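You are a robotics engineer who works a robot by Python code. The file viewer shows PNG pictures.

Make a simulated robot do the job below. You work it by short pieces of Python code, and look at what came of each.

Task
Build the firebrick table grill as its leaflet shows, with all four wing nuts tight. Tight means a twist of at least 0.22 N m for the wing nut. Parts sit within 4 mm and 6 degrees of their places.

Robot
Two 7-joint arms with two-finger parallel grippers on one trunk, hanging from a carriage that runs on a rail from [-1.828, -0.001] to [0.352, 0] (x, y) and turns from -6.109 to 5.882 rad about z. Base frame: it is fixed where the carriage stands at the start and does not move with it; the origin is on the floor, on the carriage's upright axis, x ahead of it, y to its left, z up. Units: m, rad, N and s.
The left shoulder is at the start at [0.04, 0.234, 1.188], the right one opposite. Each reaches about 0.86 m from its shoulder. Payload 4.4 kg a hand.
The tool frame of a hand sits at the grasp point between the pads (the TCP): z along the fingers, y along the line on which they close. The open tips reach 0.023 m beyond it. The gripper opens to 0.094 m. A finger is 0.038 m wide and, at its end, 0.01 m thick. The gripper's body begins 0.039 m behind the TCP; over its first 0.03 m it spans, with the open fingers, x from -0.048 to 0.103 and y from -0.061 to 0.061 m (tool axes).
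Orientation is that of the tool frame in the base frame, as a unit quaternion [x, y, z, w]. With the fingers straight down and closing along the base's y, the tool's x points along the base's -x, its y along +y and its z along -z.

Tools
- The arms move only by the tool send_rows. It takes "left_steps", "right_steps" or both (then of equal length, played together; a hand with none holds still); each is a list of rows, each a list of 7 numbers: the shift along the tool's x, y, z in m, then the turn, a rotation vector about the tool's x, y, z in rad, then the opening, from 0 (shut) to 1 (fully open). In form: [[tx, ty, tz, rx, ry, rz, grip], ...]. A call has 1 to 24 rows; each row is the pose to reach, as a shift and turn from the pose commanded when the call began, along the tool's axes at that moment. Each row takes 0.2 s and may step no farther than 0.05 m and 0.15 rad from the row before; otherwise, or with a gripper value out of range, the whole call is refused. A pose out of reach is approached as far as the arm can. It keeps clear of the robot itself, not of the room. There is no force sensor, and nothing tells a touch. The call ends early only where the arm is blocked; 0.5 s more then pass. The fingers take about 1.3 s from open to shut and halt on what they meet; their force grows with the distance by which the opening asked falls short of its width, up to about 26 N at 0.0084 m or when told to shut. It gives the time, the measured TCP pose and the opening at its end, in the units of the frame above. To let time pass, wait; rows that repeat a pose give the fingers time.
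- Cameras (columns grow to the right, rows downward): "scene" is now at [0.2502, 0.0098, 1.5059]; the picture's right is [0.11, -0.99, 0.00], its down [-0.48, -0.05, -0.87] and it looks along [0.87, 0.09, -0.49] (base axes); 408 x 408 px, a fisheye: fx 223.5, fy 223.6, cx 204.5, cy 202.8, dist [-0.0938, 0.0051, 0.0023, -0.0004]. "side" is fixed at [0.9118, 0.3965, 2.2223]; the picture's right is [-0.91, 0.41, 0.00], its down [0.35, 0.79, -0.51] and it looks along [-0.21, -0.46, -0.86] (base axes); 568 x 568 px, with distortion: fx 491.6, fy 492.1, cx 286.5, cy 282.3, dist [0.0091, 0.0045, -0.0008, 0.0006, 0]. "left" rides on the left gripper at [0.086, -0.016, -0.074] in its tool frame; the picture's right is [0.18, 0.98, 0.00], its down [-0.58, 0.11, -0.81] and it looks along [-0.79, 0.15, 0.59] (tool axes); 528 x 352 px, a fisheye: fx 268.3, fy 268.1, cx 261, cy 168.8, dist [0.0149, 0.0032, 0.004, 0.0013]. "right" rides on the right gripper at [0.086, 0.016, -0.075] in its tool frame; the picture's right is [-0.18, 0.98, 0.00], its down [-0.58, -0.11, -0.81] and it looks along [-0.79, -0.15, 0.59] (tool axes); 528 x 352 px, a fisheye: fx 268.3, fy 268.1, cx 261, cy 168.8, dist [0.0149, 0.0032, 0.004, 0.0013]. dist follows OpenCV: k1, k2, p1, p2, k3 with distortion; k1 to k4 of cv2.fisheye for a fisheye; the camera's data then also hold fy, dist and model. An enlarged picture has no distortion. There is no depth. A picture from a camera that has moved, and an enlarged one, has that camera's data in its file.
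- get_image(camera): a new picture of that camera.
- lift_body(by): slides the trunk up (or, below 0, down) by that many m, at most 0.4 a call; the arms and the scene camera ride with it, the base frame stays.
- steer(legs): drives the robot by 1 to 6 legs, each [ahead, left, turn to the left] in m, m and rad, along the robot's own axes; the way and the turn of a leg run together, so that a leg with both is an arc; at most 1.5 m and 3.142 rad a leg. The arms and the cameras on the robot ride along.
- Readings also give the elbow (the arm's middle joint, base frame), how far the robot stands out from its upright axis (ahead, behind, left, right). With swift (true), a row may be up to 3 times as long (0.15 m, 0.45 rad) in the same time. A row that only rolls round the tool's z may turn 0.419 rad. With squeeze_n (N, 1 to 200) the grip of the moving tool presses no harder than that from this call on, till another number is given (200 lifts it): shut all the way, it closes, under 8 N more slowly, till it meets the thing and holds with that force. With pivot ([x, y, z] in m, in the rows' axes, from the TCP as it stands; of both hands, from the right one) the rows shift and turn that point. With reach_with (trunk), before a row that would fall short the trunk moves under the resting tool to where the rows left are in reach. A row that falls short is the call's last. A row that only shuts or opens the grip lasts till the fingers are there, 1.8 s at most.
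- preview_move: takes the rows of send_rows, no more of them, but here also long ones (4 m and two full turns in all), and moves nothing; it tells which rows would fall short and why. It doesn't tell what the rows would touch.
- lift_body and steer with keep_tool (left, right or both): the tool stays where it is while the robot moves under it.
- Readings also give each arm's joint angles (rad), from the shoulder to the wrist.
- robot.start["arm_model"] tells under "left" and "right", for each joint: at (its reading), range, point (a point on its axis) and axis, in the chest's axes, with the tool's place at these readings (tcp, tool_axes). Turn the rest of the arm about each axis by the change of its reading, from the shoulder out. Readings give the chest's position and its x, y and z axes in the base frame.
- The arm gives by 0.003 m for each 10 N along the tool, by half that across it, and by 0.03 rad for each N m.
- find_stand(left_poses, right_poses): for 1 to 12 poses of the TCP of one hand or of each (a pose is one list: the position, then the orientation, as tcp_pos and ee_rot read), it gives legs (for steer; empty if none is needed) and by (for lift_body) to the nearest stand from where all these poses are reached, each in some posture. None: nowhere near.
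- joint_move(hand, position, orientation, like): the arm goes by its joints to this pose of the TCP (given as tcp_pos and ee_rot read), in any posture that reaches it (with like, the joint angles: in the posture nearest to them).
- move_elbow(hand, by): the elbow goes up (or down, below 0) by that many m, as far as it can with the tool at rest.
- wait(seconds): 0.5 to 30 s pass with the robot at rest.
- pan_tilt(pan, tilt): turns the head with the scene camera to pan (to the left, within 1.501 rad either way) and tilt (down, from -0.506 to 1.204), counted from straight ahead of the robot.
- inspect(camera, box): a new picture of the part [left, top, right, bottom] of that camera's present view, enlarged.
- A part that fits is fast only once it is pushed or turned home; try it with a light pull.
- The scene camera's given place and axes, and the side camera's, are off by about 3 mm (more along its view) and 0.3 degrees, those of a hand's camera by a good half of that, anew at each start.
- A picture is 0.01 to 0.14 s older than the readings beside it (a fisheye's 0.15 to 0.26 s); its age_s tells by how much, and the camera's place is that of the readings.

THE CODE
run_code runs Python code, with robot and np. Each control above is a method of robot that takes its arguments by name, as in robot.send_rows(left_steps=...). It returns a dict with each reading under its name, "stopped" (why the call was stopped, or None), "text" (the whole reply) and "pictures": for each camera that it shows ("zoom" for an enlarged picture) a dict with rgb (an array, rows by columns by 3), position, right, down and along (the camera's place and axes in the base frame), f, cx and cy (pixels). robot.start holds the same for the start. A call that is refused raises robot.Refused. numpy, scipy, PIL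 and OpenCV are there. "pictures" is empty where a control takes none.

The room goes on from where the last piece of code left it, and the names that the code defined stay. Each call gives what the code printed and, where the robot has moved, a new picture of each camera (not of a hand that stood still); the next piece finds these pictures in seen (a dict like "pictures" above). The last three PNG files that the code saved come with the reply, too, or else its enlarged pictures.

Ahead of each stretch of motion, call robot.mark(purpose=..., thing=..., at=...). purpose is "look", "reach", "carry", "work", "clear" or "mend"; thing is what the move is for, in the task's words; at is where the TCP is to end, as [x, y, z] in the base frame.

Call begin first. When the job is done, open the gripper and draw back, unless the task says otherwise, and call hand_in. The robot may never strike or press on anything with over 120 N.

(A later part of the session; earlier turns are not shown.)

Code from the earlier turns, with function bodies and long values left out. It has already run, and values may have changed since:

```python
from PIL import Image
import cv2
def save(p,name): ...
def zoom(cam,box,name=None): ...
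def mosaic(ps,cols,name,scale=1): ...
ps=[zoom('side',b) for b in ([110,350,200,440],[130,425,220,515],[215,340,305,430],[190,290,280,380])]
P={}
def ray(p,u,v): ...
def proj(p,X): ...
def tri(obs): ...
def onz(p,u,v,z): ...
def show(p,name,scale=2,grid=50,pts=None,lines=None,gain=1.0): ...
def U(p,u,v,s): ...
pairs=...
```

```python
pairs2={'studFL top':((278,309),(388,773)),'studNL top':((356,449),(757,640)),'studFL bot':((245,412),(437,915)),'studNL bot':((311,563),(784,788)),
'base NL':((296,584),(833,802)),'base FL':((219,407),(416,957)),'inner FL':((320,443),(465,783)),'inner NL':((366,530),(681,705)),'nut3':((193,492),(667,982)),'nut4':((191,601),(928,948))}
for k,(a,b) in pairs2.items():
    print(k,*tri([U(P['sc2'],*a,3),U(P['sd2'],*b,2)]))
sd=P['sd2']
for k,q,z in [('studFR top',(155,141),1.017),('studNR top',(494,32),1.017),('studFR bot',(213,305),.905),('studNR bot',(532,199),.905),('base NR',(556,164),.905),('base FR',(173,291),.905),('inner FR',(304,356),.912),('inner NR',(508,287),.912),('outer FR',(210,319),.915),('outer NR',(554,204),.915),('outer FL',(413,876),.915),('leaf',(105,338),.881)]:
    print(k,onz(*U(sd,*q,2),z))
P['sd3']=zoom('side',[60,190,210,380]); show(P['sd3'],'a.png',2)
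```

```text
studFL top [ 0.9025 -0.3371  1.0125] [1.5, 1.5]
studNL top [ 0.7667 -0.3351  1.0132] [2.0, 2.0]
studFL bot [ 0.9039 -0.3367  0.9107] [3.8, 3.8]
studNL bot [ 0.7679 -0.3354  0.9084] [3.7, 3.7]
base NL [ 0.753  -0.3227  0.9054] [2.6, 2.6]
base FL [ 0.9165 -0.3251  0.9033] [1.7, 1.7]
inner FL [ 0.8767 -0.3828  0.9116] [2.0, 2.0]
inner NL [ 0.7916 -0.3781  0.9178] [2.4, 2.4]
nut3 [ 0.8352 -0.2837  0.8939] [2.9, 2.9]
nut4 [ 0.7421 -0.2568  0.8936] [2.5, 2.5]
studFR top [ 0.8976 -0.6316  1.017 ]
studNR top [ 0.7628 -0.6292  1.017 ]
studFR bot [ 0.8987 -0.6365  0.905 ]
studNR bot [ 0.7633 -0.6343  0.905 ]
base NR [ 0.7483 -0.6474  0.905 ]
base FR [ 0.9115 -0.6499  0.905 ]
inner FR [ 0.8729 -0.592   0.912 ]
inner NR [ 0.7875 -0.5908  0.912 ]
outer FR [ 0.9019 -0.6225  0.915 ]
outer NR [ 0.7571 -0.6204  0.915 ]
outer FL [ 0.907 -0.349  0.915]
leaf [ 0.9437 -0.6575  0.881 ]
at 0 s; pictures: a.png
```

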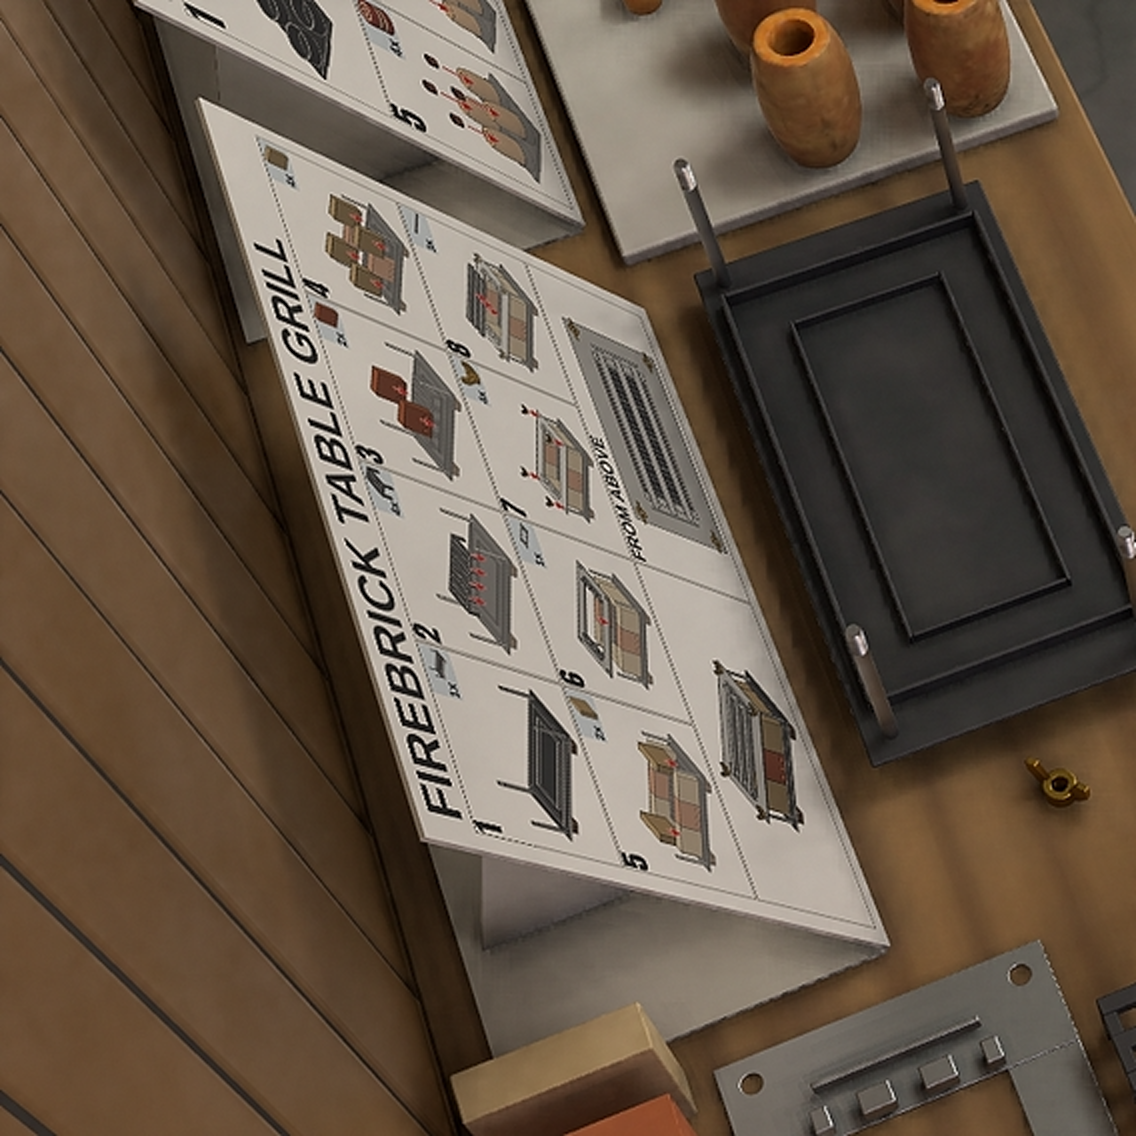

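```python
from scipy.spatial.transform import Rotation as Rot
from scipy.optimize import least_squares
print('leaf TL',*tri([U(P['sc2'],107,26,3),U(P['sd3'],425,840,2)]))
print('leaf TR',*tri([U(P['sc2'],660,45,3),U(P['sd3'],198,97,2)]))
print('leaf BL',*tri([U(P['sc2'],92,396,3),U(P['sd3'],888,945,2)]))
print('table back',onz(*U(P['sd1'],246,1058,2),.88),onz(*U(P['sd1'],150,720,2),.88),onz(*U(P['sd1'],45,360,2),.88))
print('table back sc',onz(*U(P['sc1'],350,222,3),.88),onz(*U(P['sc1'],1000,262,3),.88))
print('table front',onz(*U(P['sd2'],1136,935,2),.88),onz(*U(P['sd2'],668,0,2),.88))
AM=robot.start['arm_model']
def fk(h,q,allp=False):
    m=AM[h];R=np.eye(3);t=np.zeros(3);pts=[]
    for i in range(7):
        a=np.array(m['axis'][i]);a/=np.linalg.norm(a);p=np.array(m['point'][i])
        pts.append(R@p+t)
        Ri=Rot.from_rotvec(a*(q[i]-m['at'][i])).as_matrix()
        t=R@(p-Ri@p)+t;R=R@Ri
    T=np.array(m['tool_axes']).T
    out=(R@np.array(m['tcp'])+t,R@T)
    return out+(np.array(pts),) if allp else out
def Rz(a): return Rot.from_rotvec([0,0,a]).as_matrix()
def down(psi):  # psi: direction of tool x in base (deg)
    a=np.radians(psi);x=np.array([np.cos(a),np.sin(a),0]);z=np.array([0,0,-1.]);return np.stack([x,np.cross(z,x),z],1)
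def ik(h,pos,R,stand,q0=None):
    cx,th,cz=stand;Rb=Rz(th);p=Rb.T@(np.array(pos)-[cx,0,cz]);Rl=Rb.T@R
    rg=np.array(AM[h]['range']);q0=np.clip(np.array(AM[h]['at']) if q0 is None else q0,rg[:,0]+.03,rg[:,1]-.03)
    def f(q):
        a,b=fk(h,q);return np.r_[(a-p)*10,Rot.from_matrix(b@Rl.T).as_rotvec(),0.003*(q-q0)]
    s=least_squares(f,q0,bounds=(rg[:,0]+.02,rg[:,1]-.02))
    return s.x,np.linalg.norm(s.fun[:6])
tasks={'g1':([.82,.10,.93],270),'g4':([.82,-.132,.93],270),'G1':([.83,-.56,.95],270),'G4':([.83,-.41,.95],270),'b1':([1.09,.131,.965],180),'b1up':([1.08,.131,1.08],180),'b8':([1.09,-.208,.965],180),'BFR':([.89,-.573,.99],270),'BFRup':([.89,-.573,1.11],270),'BNL':([.775,-.40,.99],270),'BNLup':([.775,-.40,1.11],270),'BE':([.83,-.605,.99],180),'BE2':([.83,-.367,1.1],180)}
for st in [(.352,.6,1.188),(.352,.75,1.188),(.352,.75,1.30)]:
    print(st)
    for k,(p,psi) in tasks.items():
        q,e=ik('right',p,down(psi),st); el=Rz(st[1])@fk('right',q,True)[2][3]+[st[0],0,st[2]]
        print('  ',k,np.round(q,2),round(e,3),np.round(el,2))
```

```text
leaf TL [ 1.0908 -0.2346  1.1457] [1.4, 1.4]
leaf TR [ 1.0933 -0.6536  1.1479] [2.4, 2.4]
leaf BL [ 0.9414 -0.2386  0.883 ] [0.6, 0.6]
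table back [1.1578 0.1521 0.88  ] [ 1.1576 -0.0113  0.88  ] [ 1.1587 -0.21    0.88  ]
table back sc [1.1589 0.0611 0.88  ] [ 1.1588 -0.2747  0.88  ]
table front [ 0.667  -0.2338  0.88  ] [ 0.6713 -0.7317  0.88  ]
(0.352, 0.6, 1.188)
   g1 [ 1.2   0.79 -1.4   2.06  1.3  -1.61  0.27] 0.0 [ 0.88 -0.22  1.09]
   g4 [ 1.17  1.5  -1.5   2.38  1.3  -1.36 -0.06] 0.0 [ 0.77 -0.45  1.17]
   G1 [ 1.61  2.27 -1.79  1.72  1.52 -1.39 -1.52] 0.0 [ 0.51 -0.55  1.17]
   G4 [ 1.46  2.18 -1.76  2.11  1.48 -1.3  -1.03] 0.0 [ 0.55 -0.55  1.2 ]
   b1 [ 1.36  0.55 -1.29  0.96  1.32 -1.6   0.99] 0.0 [ 0.88 -0.12  1.12]
   b1up [ 1.51  0.56 -1.26  1.03  1.38 -1.79  1.03] 0.0 [ 0.89 -0.13  1.18]
   b8 [ 1.22  1.3  -1.29  1.4   1.49 -1.5   0.69] 0.0 [ 0.82 -0.39  1.15]
   BFR [ 1.61  2.13 -1.68  1.53  1.55 -1.5  -1.57] 0.0 [ 0.57 -0.54  1.18]
   BFRup [ 1.63  2.09 -1.35  1.5   1.52 -1.85 -1.57] 0.0 [ 0.58 -0.54  1.19]
   BNL [ 1.56  2.34 -1.69  2.3   1.49 -1.47 -1.01] 0.0 [ 0.48 -0.55  1.19]
   BNLup [ 1.83  2.27 -1.37  2.27  1.7  -1.99 -0.97] 0.0 [ 0.51 -0.54  1.14]
   BE [ 1.68  2.28 -1.67  1.59  1.5  -1.55 -0.09] 0.0 [ 0.51 -0.55  1.16]
   BE2 [ 1.69  2.12 -1.39  2.2   1.69 -1.83  0.69] 0.0 [ 0.57 -0.54  1.17]
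(0.352, 0.75, 1.188)
   g1 [ 1.16  1.   -1.38  2.18  1.3  -1.57  0.34] 0.0 [ 0.9  -0.22  1.1 ]
   g4 [ 1.21  1.74 -1.62  2.46  1.28 -1.27 -0.05] 0.0 [ 0.77 -0.44  1.2 ]
   G1 [ 1.66  2.49 -1.76  1.69  1.48 -1.44 -1.61] 0.0 [ 0.51 -0.52  1.16]
   G4 [ 1.54  2.43 -1.8   2.12  1.46 -1.34 -1.12] 0.0 [ 0.53 -0.52  1.19]
   b1 [ 1.3   0.81 -1.25  1.18  1.35 -1.61  1.08] 0.0 [ 0.91 -0.14  1.12]
   b1up [ 1.46  0.82 -1.21  1.24  1.41 -1.81  1.13] 0.0 [ 0.92 -0.14  1.17]
   b8 [ 1.26  1.55 -1.43  1.5   1.58 -1.41  0.7 ] 0.0 [ 0.82 -0.39  1.18]
   BFR [ 1.67  2.34 -1.66  1.51  1.5  -1.55 -1.64] 0.0 [ 0.57 -0.52  1.16]
   BFRup [ 1.66  2.29 -1.32  1.48  1.48 -1.88 -1.65] 0.0 [ 0.58 -0.52  1.18]
   BNL [ 1.1   2.55 -1.68  2.29  1.63 -1.03 -1.11] 0.0 [ 0.51 -0.5   1.32]
   BNLup [ 1.78  2.52 -1.29  2.26  1.7  -1.99 -1.07] 0.0 [ 0.5  -0.51  1.14]
   BE [ 1.73  2.48 -1.62  1.55  1.44 -1.62 -0.18] 0.0 [ 0.52 -0.52  1.14]
   BE2 [ 1.79  2.35 -1.38  2.21  1.66 -1.94  0.62] 0.0 [ 0.56 -0.52  1.14]
(0.352, 0.75, 1.3)
   g1 [ 1.02  0.94 -1.52  2.03  1.1  -1.37  0.31] 0.0 [ 0.89 -0.21  1.17]
   g4 [ 0.97  1.56 -1.74  2.29  0.99 -1.02  0.07] 0.0 [ 0.81 -0.4   1.28]
   G1 [ 1.68  2.4  -2.1   1.57  1.48 -1.12 -1.61] 0.0 [ 0.54 -0.52  1.26]
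   G4 [ 1.31  2.2  -2.11  1.99  1.39 -0.83 -1.  ] 0.0 [ 0.61 -0.51  1.34]
   b1 [ 1.15  0.74 -1.28  1.05  1.31 -1.41  1.03] 0.0 [ 0.9  -0.13  1.19]
   b1up [ 1.29  0.83 -1.24  1.23  1.35 -1.62  1.12] 0.0 [ 0.91 -0.15  1.23]
   b8 [ 1.05  1.45 -1.49  1.39  1.59 -1.13  0.68] 0.0 [ 0.84 -0.37  1.26]
   BFR [ 1.72  2.29 -1.99  1.42  1.52 -1.26 -1.66] 0.0 [ 0.59 -0.51  1.25]
   BFRup [ 1.67  2.34 -1.64  1.51  1.5  -1.57 -1.64] 0.0 [ 0.57 -0.52  1.27]
   BNL [ 1.28  2.39 -2.04  2.2   1.33 -0.91 -0.98] 0.0 [ 0.55 -0.52  1.36]
   BNLup [ 0.92  2.55 -1.65  2.29  1.71 -0.89 -1.15] 0.0 [ 0.53 -0.48  1.47]
   BE [ 1.77  2.45 -1.93  1.46  1.44 -1.32 -0.19] 0.0 [ 0.53 -0.51  1.24]
   BE2 [ 1.64  2.4  -1.71  2.23  1.48 -1.53  0.58] 0.0 [ 0.54 -0.52  1.28]
at 0 s; pictures: none, as the robot has not moved
```

```python
LOG=[]
def rd(r,h='right'):
    return np.array(r[h+'_tcp_pos']),Rot.from_quat(r[h+'_ee_rot']).as_matrix()
def brief(r):
    for k in ['stopped','clock','left_tcp_pos','left_ee_rot','left_width','right_tcp_pos','right_ee_rot','right_width','right_joint angles','right_elbow','robot x, y, heading','chest position']:
        print(k,r.get(k))
robot.mark(purpose='reach',thing='grate',at=[0.82,-0.132,0.93])
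r=robot.lift_body(by=0.06); LOG.append(r)
r=robot.steer(legs=[[0.35,0,0],[0,0,0.58]]); LOG.append(r)
print(r['text'])
```

```text
clock: 5.2
left_tcp_pos: [0.7934, 0.4591, 1.2995]
left_ee_rot: [-0.279, 0.96, 0.0, 0.001]
left_width: 0.094
left_joint angles: [1.751, 0.353, -1.225, 1.117, 1.548, -2.009, 0.789]
left_elbow: [0.5006, 0.4965, 1.3215]
right_tcp_pos: [0.9677, 0.0337, 1.241]
right_ee_rot: [-0.279, 0.96, -0.001, 0.0]
right_width: 0.0937
right_joint angles: [1.571, 0.831, -1.131, 1.62, 1.593, -2.011, 0.794]
right_elbow: [0.8716, -0.2473, 1.2622]
trunk travel left (down, up): [-0.387, 0.383]
robot x, y, heading: [0.3458, 0.0006, 0.566]
stands out: [0.679, 0.094, 0.418, 0.573]
chest position: [0.3467, -0.0002, 1.2496]
chest axes: [[0.8445, 0.5356, 0.0], [-0.5356, 0.8445, -0.0003], [-0.0001, 0.0002, 1.0]]
head pan, tilt: [0.108, 0.51]
at 5 s; pictures: scene, right, left, side
```

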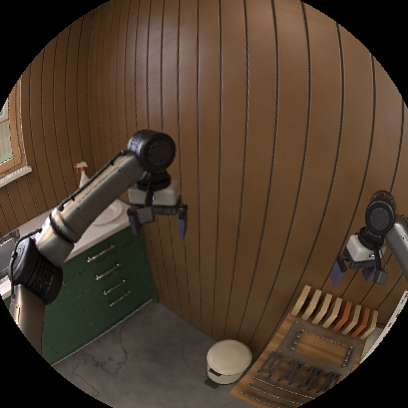

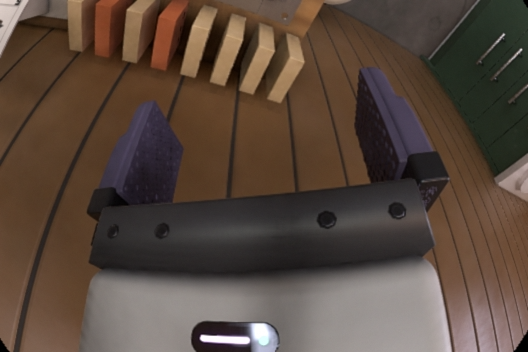

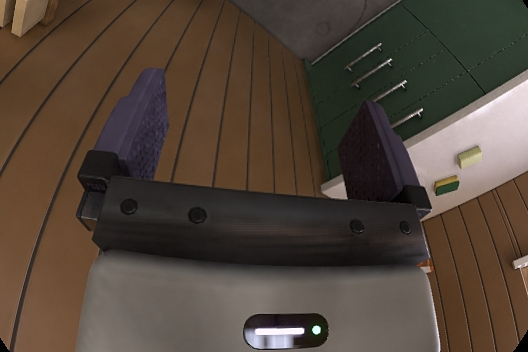

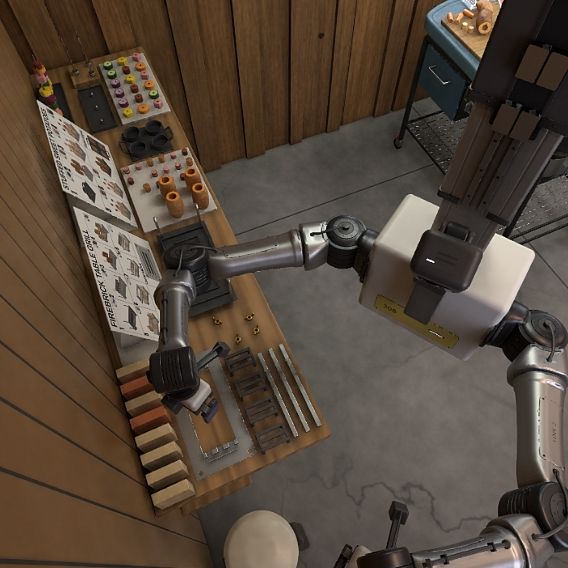

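```python
robot.mark(purpose='look',thing='grill base and parts',at=[0.968,0.034,1.241])
r=robot.pan_tilt(pan=-1.3,tilt=0.8); LOG.append(r)
print(r['text']); print({k:v for k,v in r['pictures']['scene'].items() if k!='rgb'} if r['pictures'] else None)
```

```text
clock: 7.2
left_tcp_pos: [0.793, 0.4595, 1.2996]
left_ee_rot: [-0.279, 0.96, 0.0, 0.001]
left_width: 0.094
left_joint angles: [1.751, 0.353, -1.225, 1.117, 1.548, -2.009, 0.789]
left_elbow: [0.5006, 0.4965, 1.3215]
right_tcp_pos: [0.9675, 0.0342, 1.2408]
right_ee_rot: [-0.28, 0.96, -0.001, -0.001]
right_width: 0.0937
right_joint angles: [1.571, 0.831, -1.131, 1.62, 1.593, -2.011, 0.794]
right_elbow: [0.8716, -0.2473, 1.2622]
trunk travel left (down, up): [-0.387, 0.383]
robot x, y, heading: [0.3458, 0.0005, 0.566]
stands out: [0.679, 0.094, 0.418, 0.573]
chest position: [0.3465, -0.0001, 1.2496]
chest axes: [[0.8442, 0.536, 0.0], [-0.536, 0.8442, 0.0], [0.0, 0.0, 1.0]]
head pan, tilt: [-1.3, 0.801]
None
at 7 s; pictures: scene, side
```

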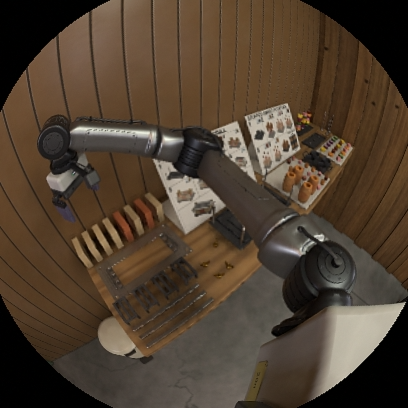

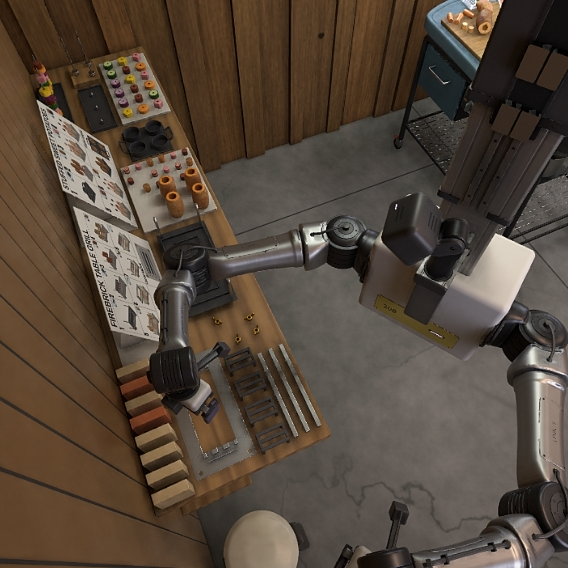

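```python
def rectify(p,O,ex,ey,w,h,res,gain=1.0):
    u,v=np.meshgrid(np.arange(int(w/res))*res,np.arange(int(h/res))*res)
    X=np.array(O)+u[...,None]*np.array(ex)+v[...,None]*np.array(ey)
    q=proj(p,X.reshape(-1,3)).reshape(u.shape+(2,)).astype(np.float32)
    im=cv2.remap(p['rgb'],q[...,0],q[...,1],cv2.INTER_CUBIC)
    return np.clip(255*(im/255.)**(1/gain),0,255).astype(np.uint8)
P['leafA']=zoom('side',[100,220,194,314]);P['leafB']=zoom('side',[70,210,164,304]);P['leafC']=zoom('side',[90,265,184,359])
TL=np.array([1.0908,-0.2346,1.1457]);TR=np.array([1.0933,-0.6536,1.1479]);BL=np.array([0.9414,-0.2386,0.883])
ex=(TR-TL)/np.linalg.norm(TR-TL);ey=(BL-TL)/np.linalg.norm(BL-TL)
Image.fromarray(rectify(P['leafA'],TL+ex*.2+ey*.19,ex,ey,.23,.12,.00018,1.3)).save('a.png')
P['fing']=zoom('scene',[35,160,105,230]);P['fing2']=zoom('side',[150,345,244,439])
mosaic([show(P['fing'],None,1.4,gain=1.4),show(P['fing2'],None,1,gain=1.4)],2,'b.png')
P['sc3']=zoom('scene',[100,235,240,375]);show(P['sc3'],'c.png',3,gain=1.3)
```

```text
at 7 s; pictures: a.png, b.png, c.png
```

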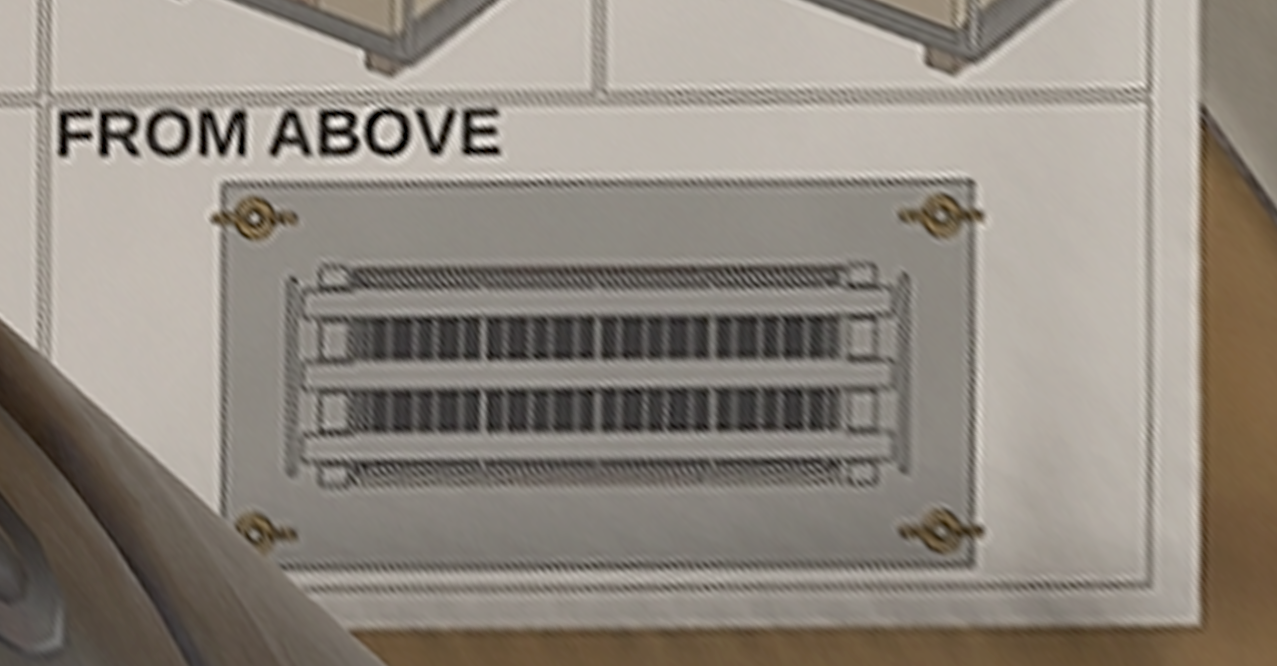

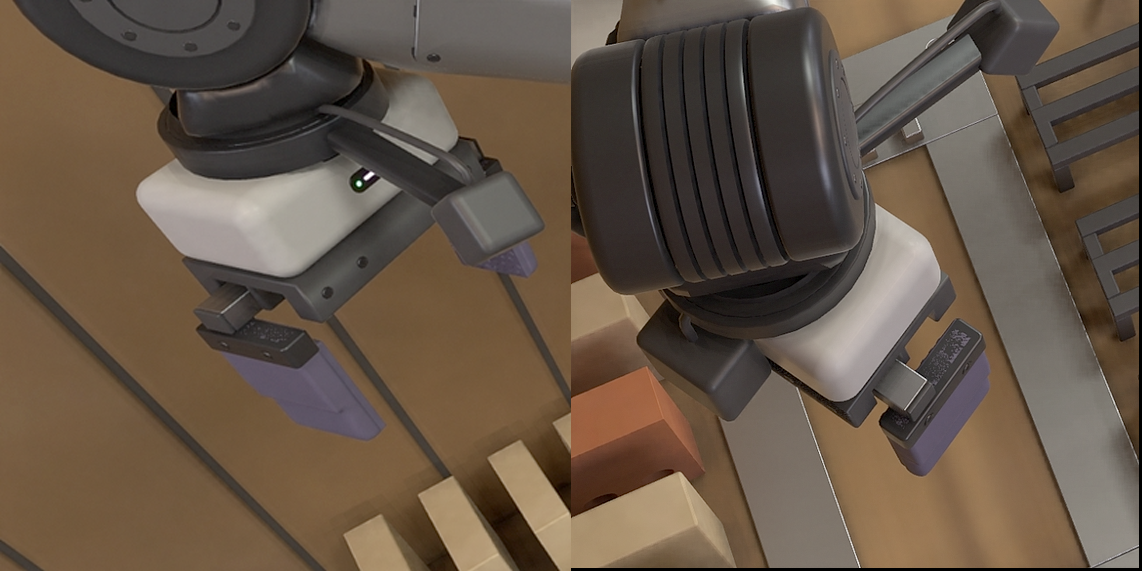

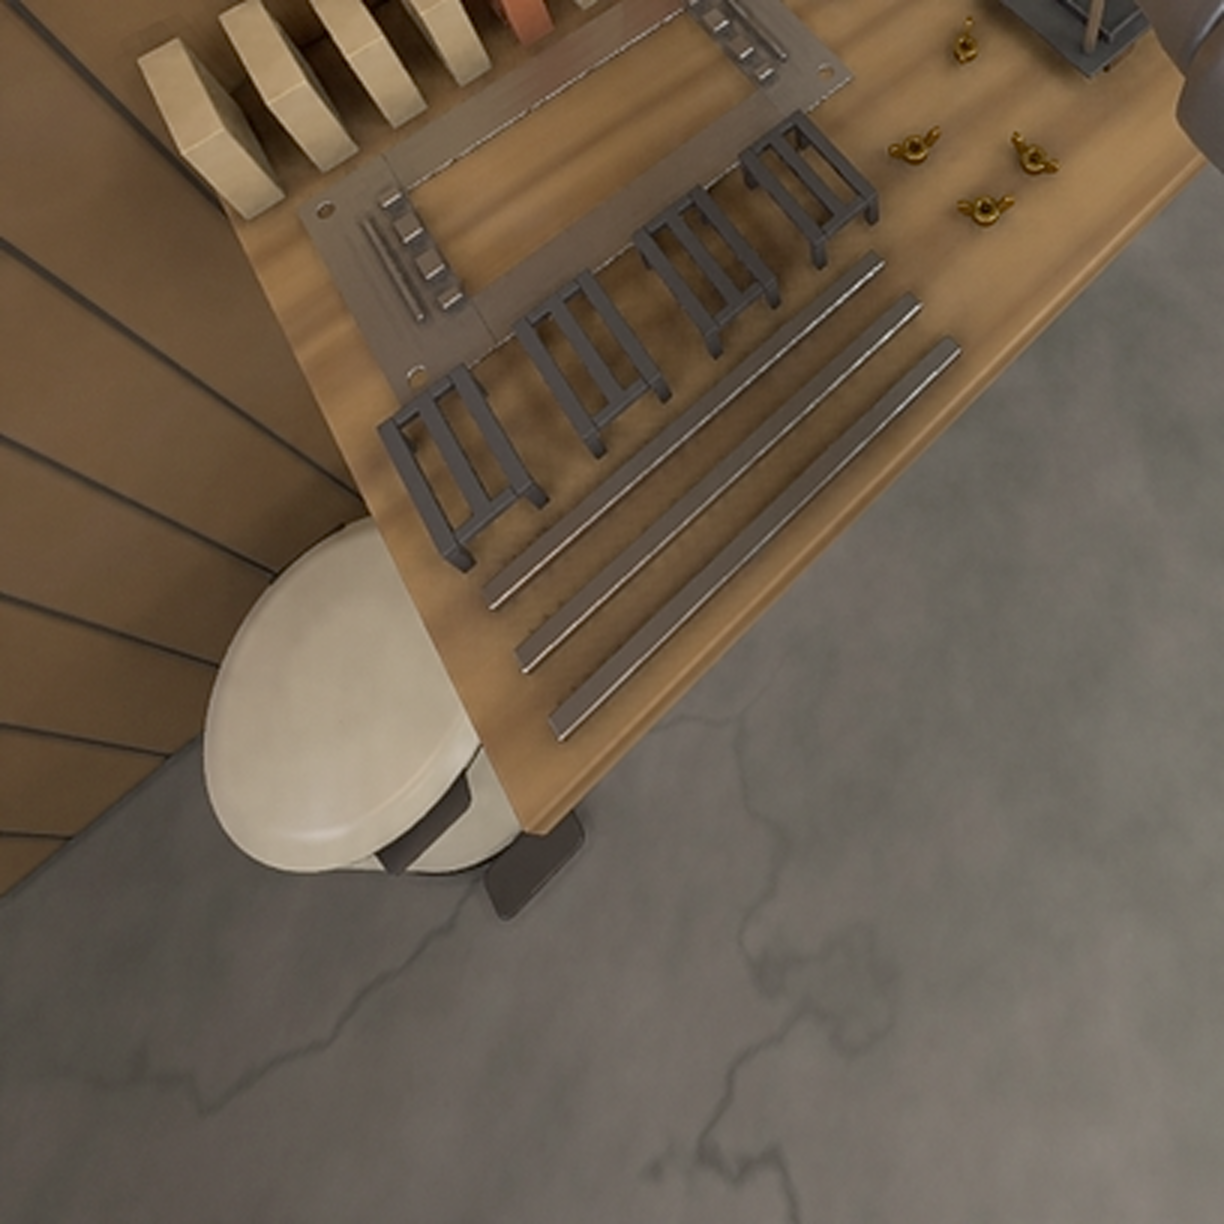

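```python
def RR(v): # v=[x,y,z,psi(deg),tx,ty(deg tilt about base x,y),grip]
    return Rot.from_rotvec(np.radians([v[4],v[5],0])).as_matrix()@down(v[3])
def psi_of(R): return np.degrees(np.arctan2(R[1,0],R[0,0]))%360
CMD={'right':np.array([0.9676,0.034,1.2409,212.44,0,0,1.]),'left':np.array([0.7932,0.4593,1.2995,212.44,0,0,1.])}
def W(h,base=None,**k):
    v=(CMD[h] if base is None else base).copy()
    for n,i in (('x',0),('y',1),('z',2),('psi',3),('tx',4),('ty',5),('g',6)):
        if n in k: v[i]=k[n]
        if 'd'+n in k: v[i]+=k['d'+n]
    if 'p' in k: v[:3]=k['p']
    return v
def plan(start,wps,speeds,blend=0.04,acc=0.45,wmax=0.68,dt=0.2):
    pts=[np.array(start,float)]+[np.array(w,float) for w in wps]
    if np.isscalar(speeds): speeds=[speeds]*len(wps)
    if np.isscalar(blend): blend=[blend]*len(wps)
    D=[];V=[]
    def seg(a,b,v,n=60):
        for t in np.linspace(0,1,n)[1:]: D.append(a+(b-a)*t);V.append(v)
    D.append(pts[0]);V.append(speeds[0]);cur=pts[0]
    for i in range(1,len(pts)):
        if i<len(pts)-1 and blend[i-1]>0:
            l0=np.linalg.norm((pts[i]-pts[i-1])[:3]);l1=np.linalg.norm((pts[i+1]-pts[i])[:3])
            f0=min(blend[i-1]/max(l0,1e-6),.5 if i>1 else .95);f1=min(blend[i-1]/max(l1,1e-6),.5 if i<len(pts)-2 else .95)
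            a=pts[i]+(pts[i-1]-pts[i])*f0;b=pts[i]+(pts[i+1]-pts[i])*f1
            seg(cur,a,speeds[i-1])
            for t in np.linspace(0,1,60)[1:]: D.append((1-t)**2*a+2*t*(1-t)*pts[i]+t*t*b);V.append(speeds[i-1]*(1-t)+speeds[i]*t)
            cur=b
        else: seg(cur,pts[i],speeds[i-1]);cur=pts[i]
    D=np.array(D);V=np.array(V);d=np.diff(D,axis=0)
    ds=np.maximum(np.maximum(np.linalg.norm(d[:,:3],axis=1),np.radians(np.linalg.norm(d[:,3:6],axis=1))/wmax*V[1:]),1e-7)
    v=V.copy();v[0]=v[-1]=0.0
    for i in range(1,len(v)): v[i]=min(v[i],np.sqrt(v[i-1]**2+2*acc*ds[i-1]))
    for i in range(len(v)-2,-1,-1): v[i]=min(v[i],np.sqrt(v[i+1]**2+2*acc*ds[i]))
    T=np.r_[0,np.cumsum(2*ds/np.maximum(v[1:]+v[:-1],1e-9))]
    n=max(1,int(np.ceil(T[-1]/dt)));ts=np.arange(1,n+1)*T[-1]/n
    return np.stack([np.interp(ts,T,D[:,j]) for j in range(7)],1)
def torows(c,path):
    R0=RR(c);rows=[]
    for v in path:
        rv=Rot.from_matrix(R0.T@RR(v)).as_rotvec()
        if abs(v[3]-c[3])>170 and np.allclose(v[4:6],c[4:6]): rv=np.array([0,0,-np.radians(v[3]-c[3])])
        rows.append([float(a) for a in np.r_[R0.T@(v[:3]-c[:3]),rv,np.clip(v[6],0,1)]])
    return rows
def err(r,h):
    p,R=rd(r,h);return (p-CMD[h][:3])*1000,np.degrees(Rot.from_matrix(R@RR(CMD[h]).T).as_rotvec())
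def run(paths,quiet=False,**kw):
    global last
    n=len(next(iter(paths.values())));k=int(np.ceil(n/24));m=int(np.ceil(n/k))
    for i in range(0,n,m):
        r=robot.send_rows(**{h+'_steps':torows(CMD[h],p[i:i+m]) for h,p in paths.items()},**kw);LOG.append(r);last=r
        for h,p in paths.items(): CMD[h]=np.array(p[i:i+m][-1]).copy()
        if r['stopped']: print('STOPPED',r['text']);raise RuntimeError('stopped')
    if not quiet:
        for h in paths:
            e=err(r,h);print(f"t={r['clock']} n={n} {h} cmd",np.round(CMD[h],4),'err mm',np.round(e[0],1),'deg',np.round(e[1],2),'w',r[h+'_width'],'q',r[h+'_joint angles'],'el',r[h+'_elbow'],'chest',r['chest position'][2])
    return r
def go(h,wps,speeds=0.22,blend=0.04,**kw):
    return run({h:plan(CMD[h],wps,speeds,blend)},**kw)
def prev(h,wps):
    r=robot.preview_move(**{h+'_steps':torows(CMD[h],wps)});print(r['text'])
def grip(h,g,**kw): return run({h:np.array([W(h,g=g)])},**kw)
h='right'
w1=W(h,p=[0.821,-0.132,1.02],psi=270)
prev(h,[w1,W(h,w1,z=.925),W(h,w1,z=1.08),W(h,w1,y=-.56,z=1.08),W(h,w1,y=-.56,z=.95)])
robot.mark(purpose='reach',thing='grate',at=[0.821,-0.132,0.925])
r=go(h,[W(h,w1,z=1.08,psi=265),w1]);print(r['text'])
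```

```text
every row is in reach
t=9.7 n=11 right cmd [  0.821  -0.132   1.02  270.      0.      0.      1.   ] err mm [ 0.   1.7 -2.1] deg [-0.16  0.   -0.32] w 0.0937 q [1.248, 1.454, -1.475, 2.367, 1.382, -1.442, -0.079] el [0.7648, -0.4481, 1.227] chest 1.2501
clock: 9.7
left_tcp_pos: [0.793, 0.4596, 1.2997]
left_ee_rot: [-0.279, 0.96, 0.0, 0.001]
left_width: 0.094
left_joint angles: [1.751, 0.353, -1.225, 1.117, 1.548, -2.009, 0.789]
left_elbow: [0.5006, 0.4965, 1.3215]
right_tcp_pos: [0.821, -0.1303, 1.0179]
right_ee_rot: [-0.705, 0.709, -0.001, -0.001]
right_width: 0.0937
right_joint angles: [1.248, 1.454, -1.475, 2.367, 1.382, -1.442, -0.079]
right_elbow: [0.7648, -0.4481, 1.227]
right joints allow a turn about the tool's z of: [2.967, -2.793]
trunk travel left (down, up): [-0.387, 0.383]
robot x, y, heading: [0.3458, 0.0005, 0.566]
stands out: [0.679, 0.094, 0.418, 0.673]
chest position: [0.3465, -0.0, 1.2501]
chest axes: [[0.8443, 0.5359, 0.0], [-0.5359, 0.8443, 0.0], [0.0, -0.0001, 1.0]]
head pan, tilt: [-1.3, 0.801]
at 10 s; pictures: scene, right, side
```

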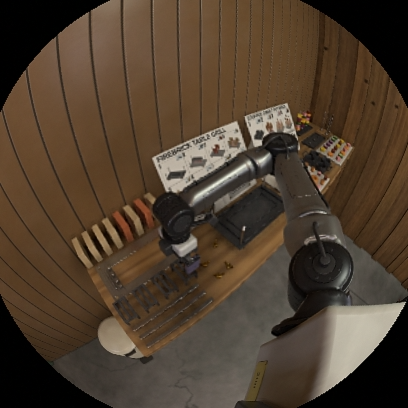

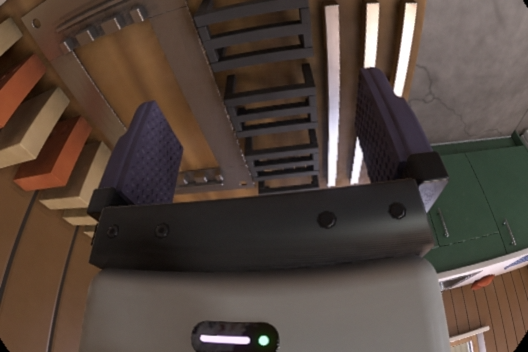

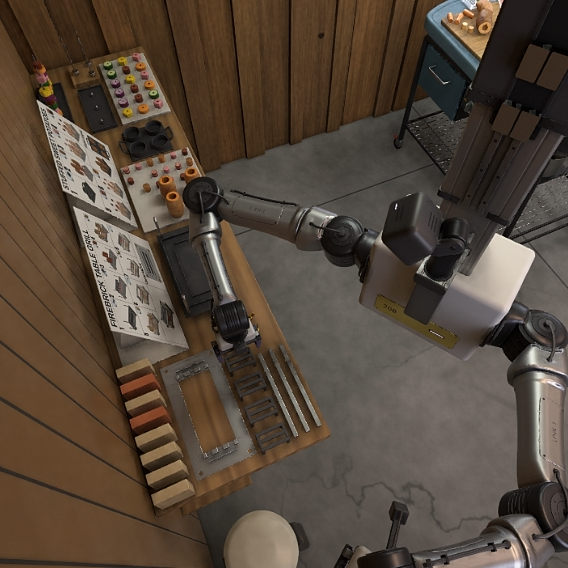

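```python
def Z(name,cam,box):
    p=zoom(cam,box);p['cam']=cam;p['rd']=LOG[-1];P[name]=p;return p
for k in P:
    P[k].setdefault('cam','scene' if k.startswith('sc') or k=='fing' else 'side')
p=Z('h1a','right',[165,0,365,133]);print(p['rgb'].shape,p['f'],p['cx'],p['cy'],p['position'],p['along'])
p=Z('h1b','right',[0,0,210,140]);p=Z('h1c','right',[165,90,365,223]);p=Z('h1d','right',[300,0,450,100])
mosaic([show(P[k],None,1.5,gain=1.5) for k in ['h1a','h1b','h1c','h1d']],2,'a.png')
p=Z('sc4','scene',[208,180,290,262]);show(p,'b.png',3,gain=1.7)
p=Z('sd4','side',[190,290,284,384]);show(p,'c.png',2,gain=1.5)
```

```text
(528, 528, 3) 584.8 252.0 527.0 [ 0.8047 -0.2174  1.0933] [ 0.1511  0.7918 -0.5917]
at 10 s; pictures: a.png, b.png, c.png
```

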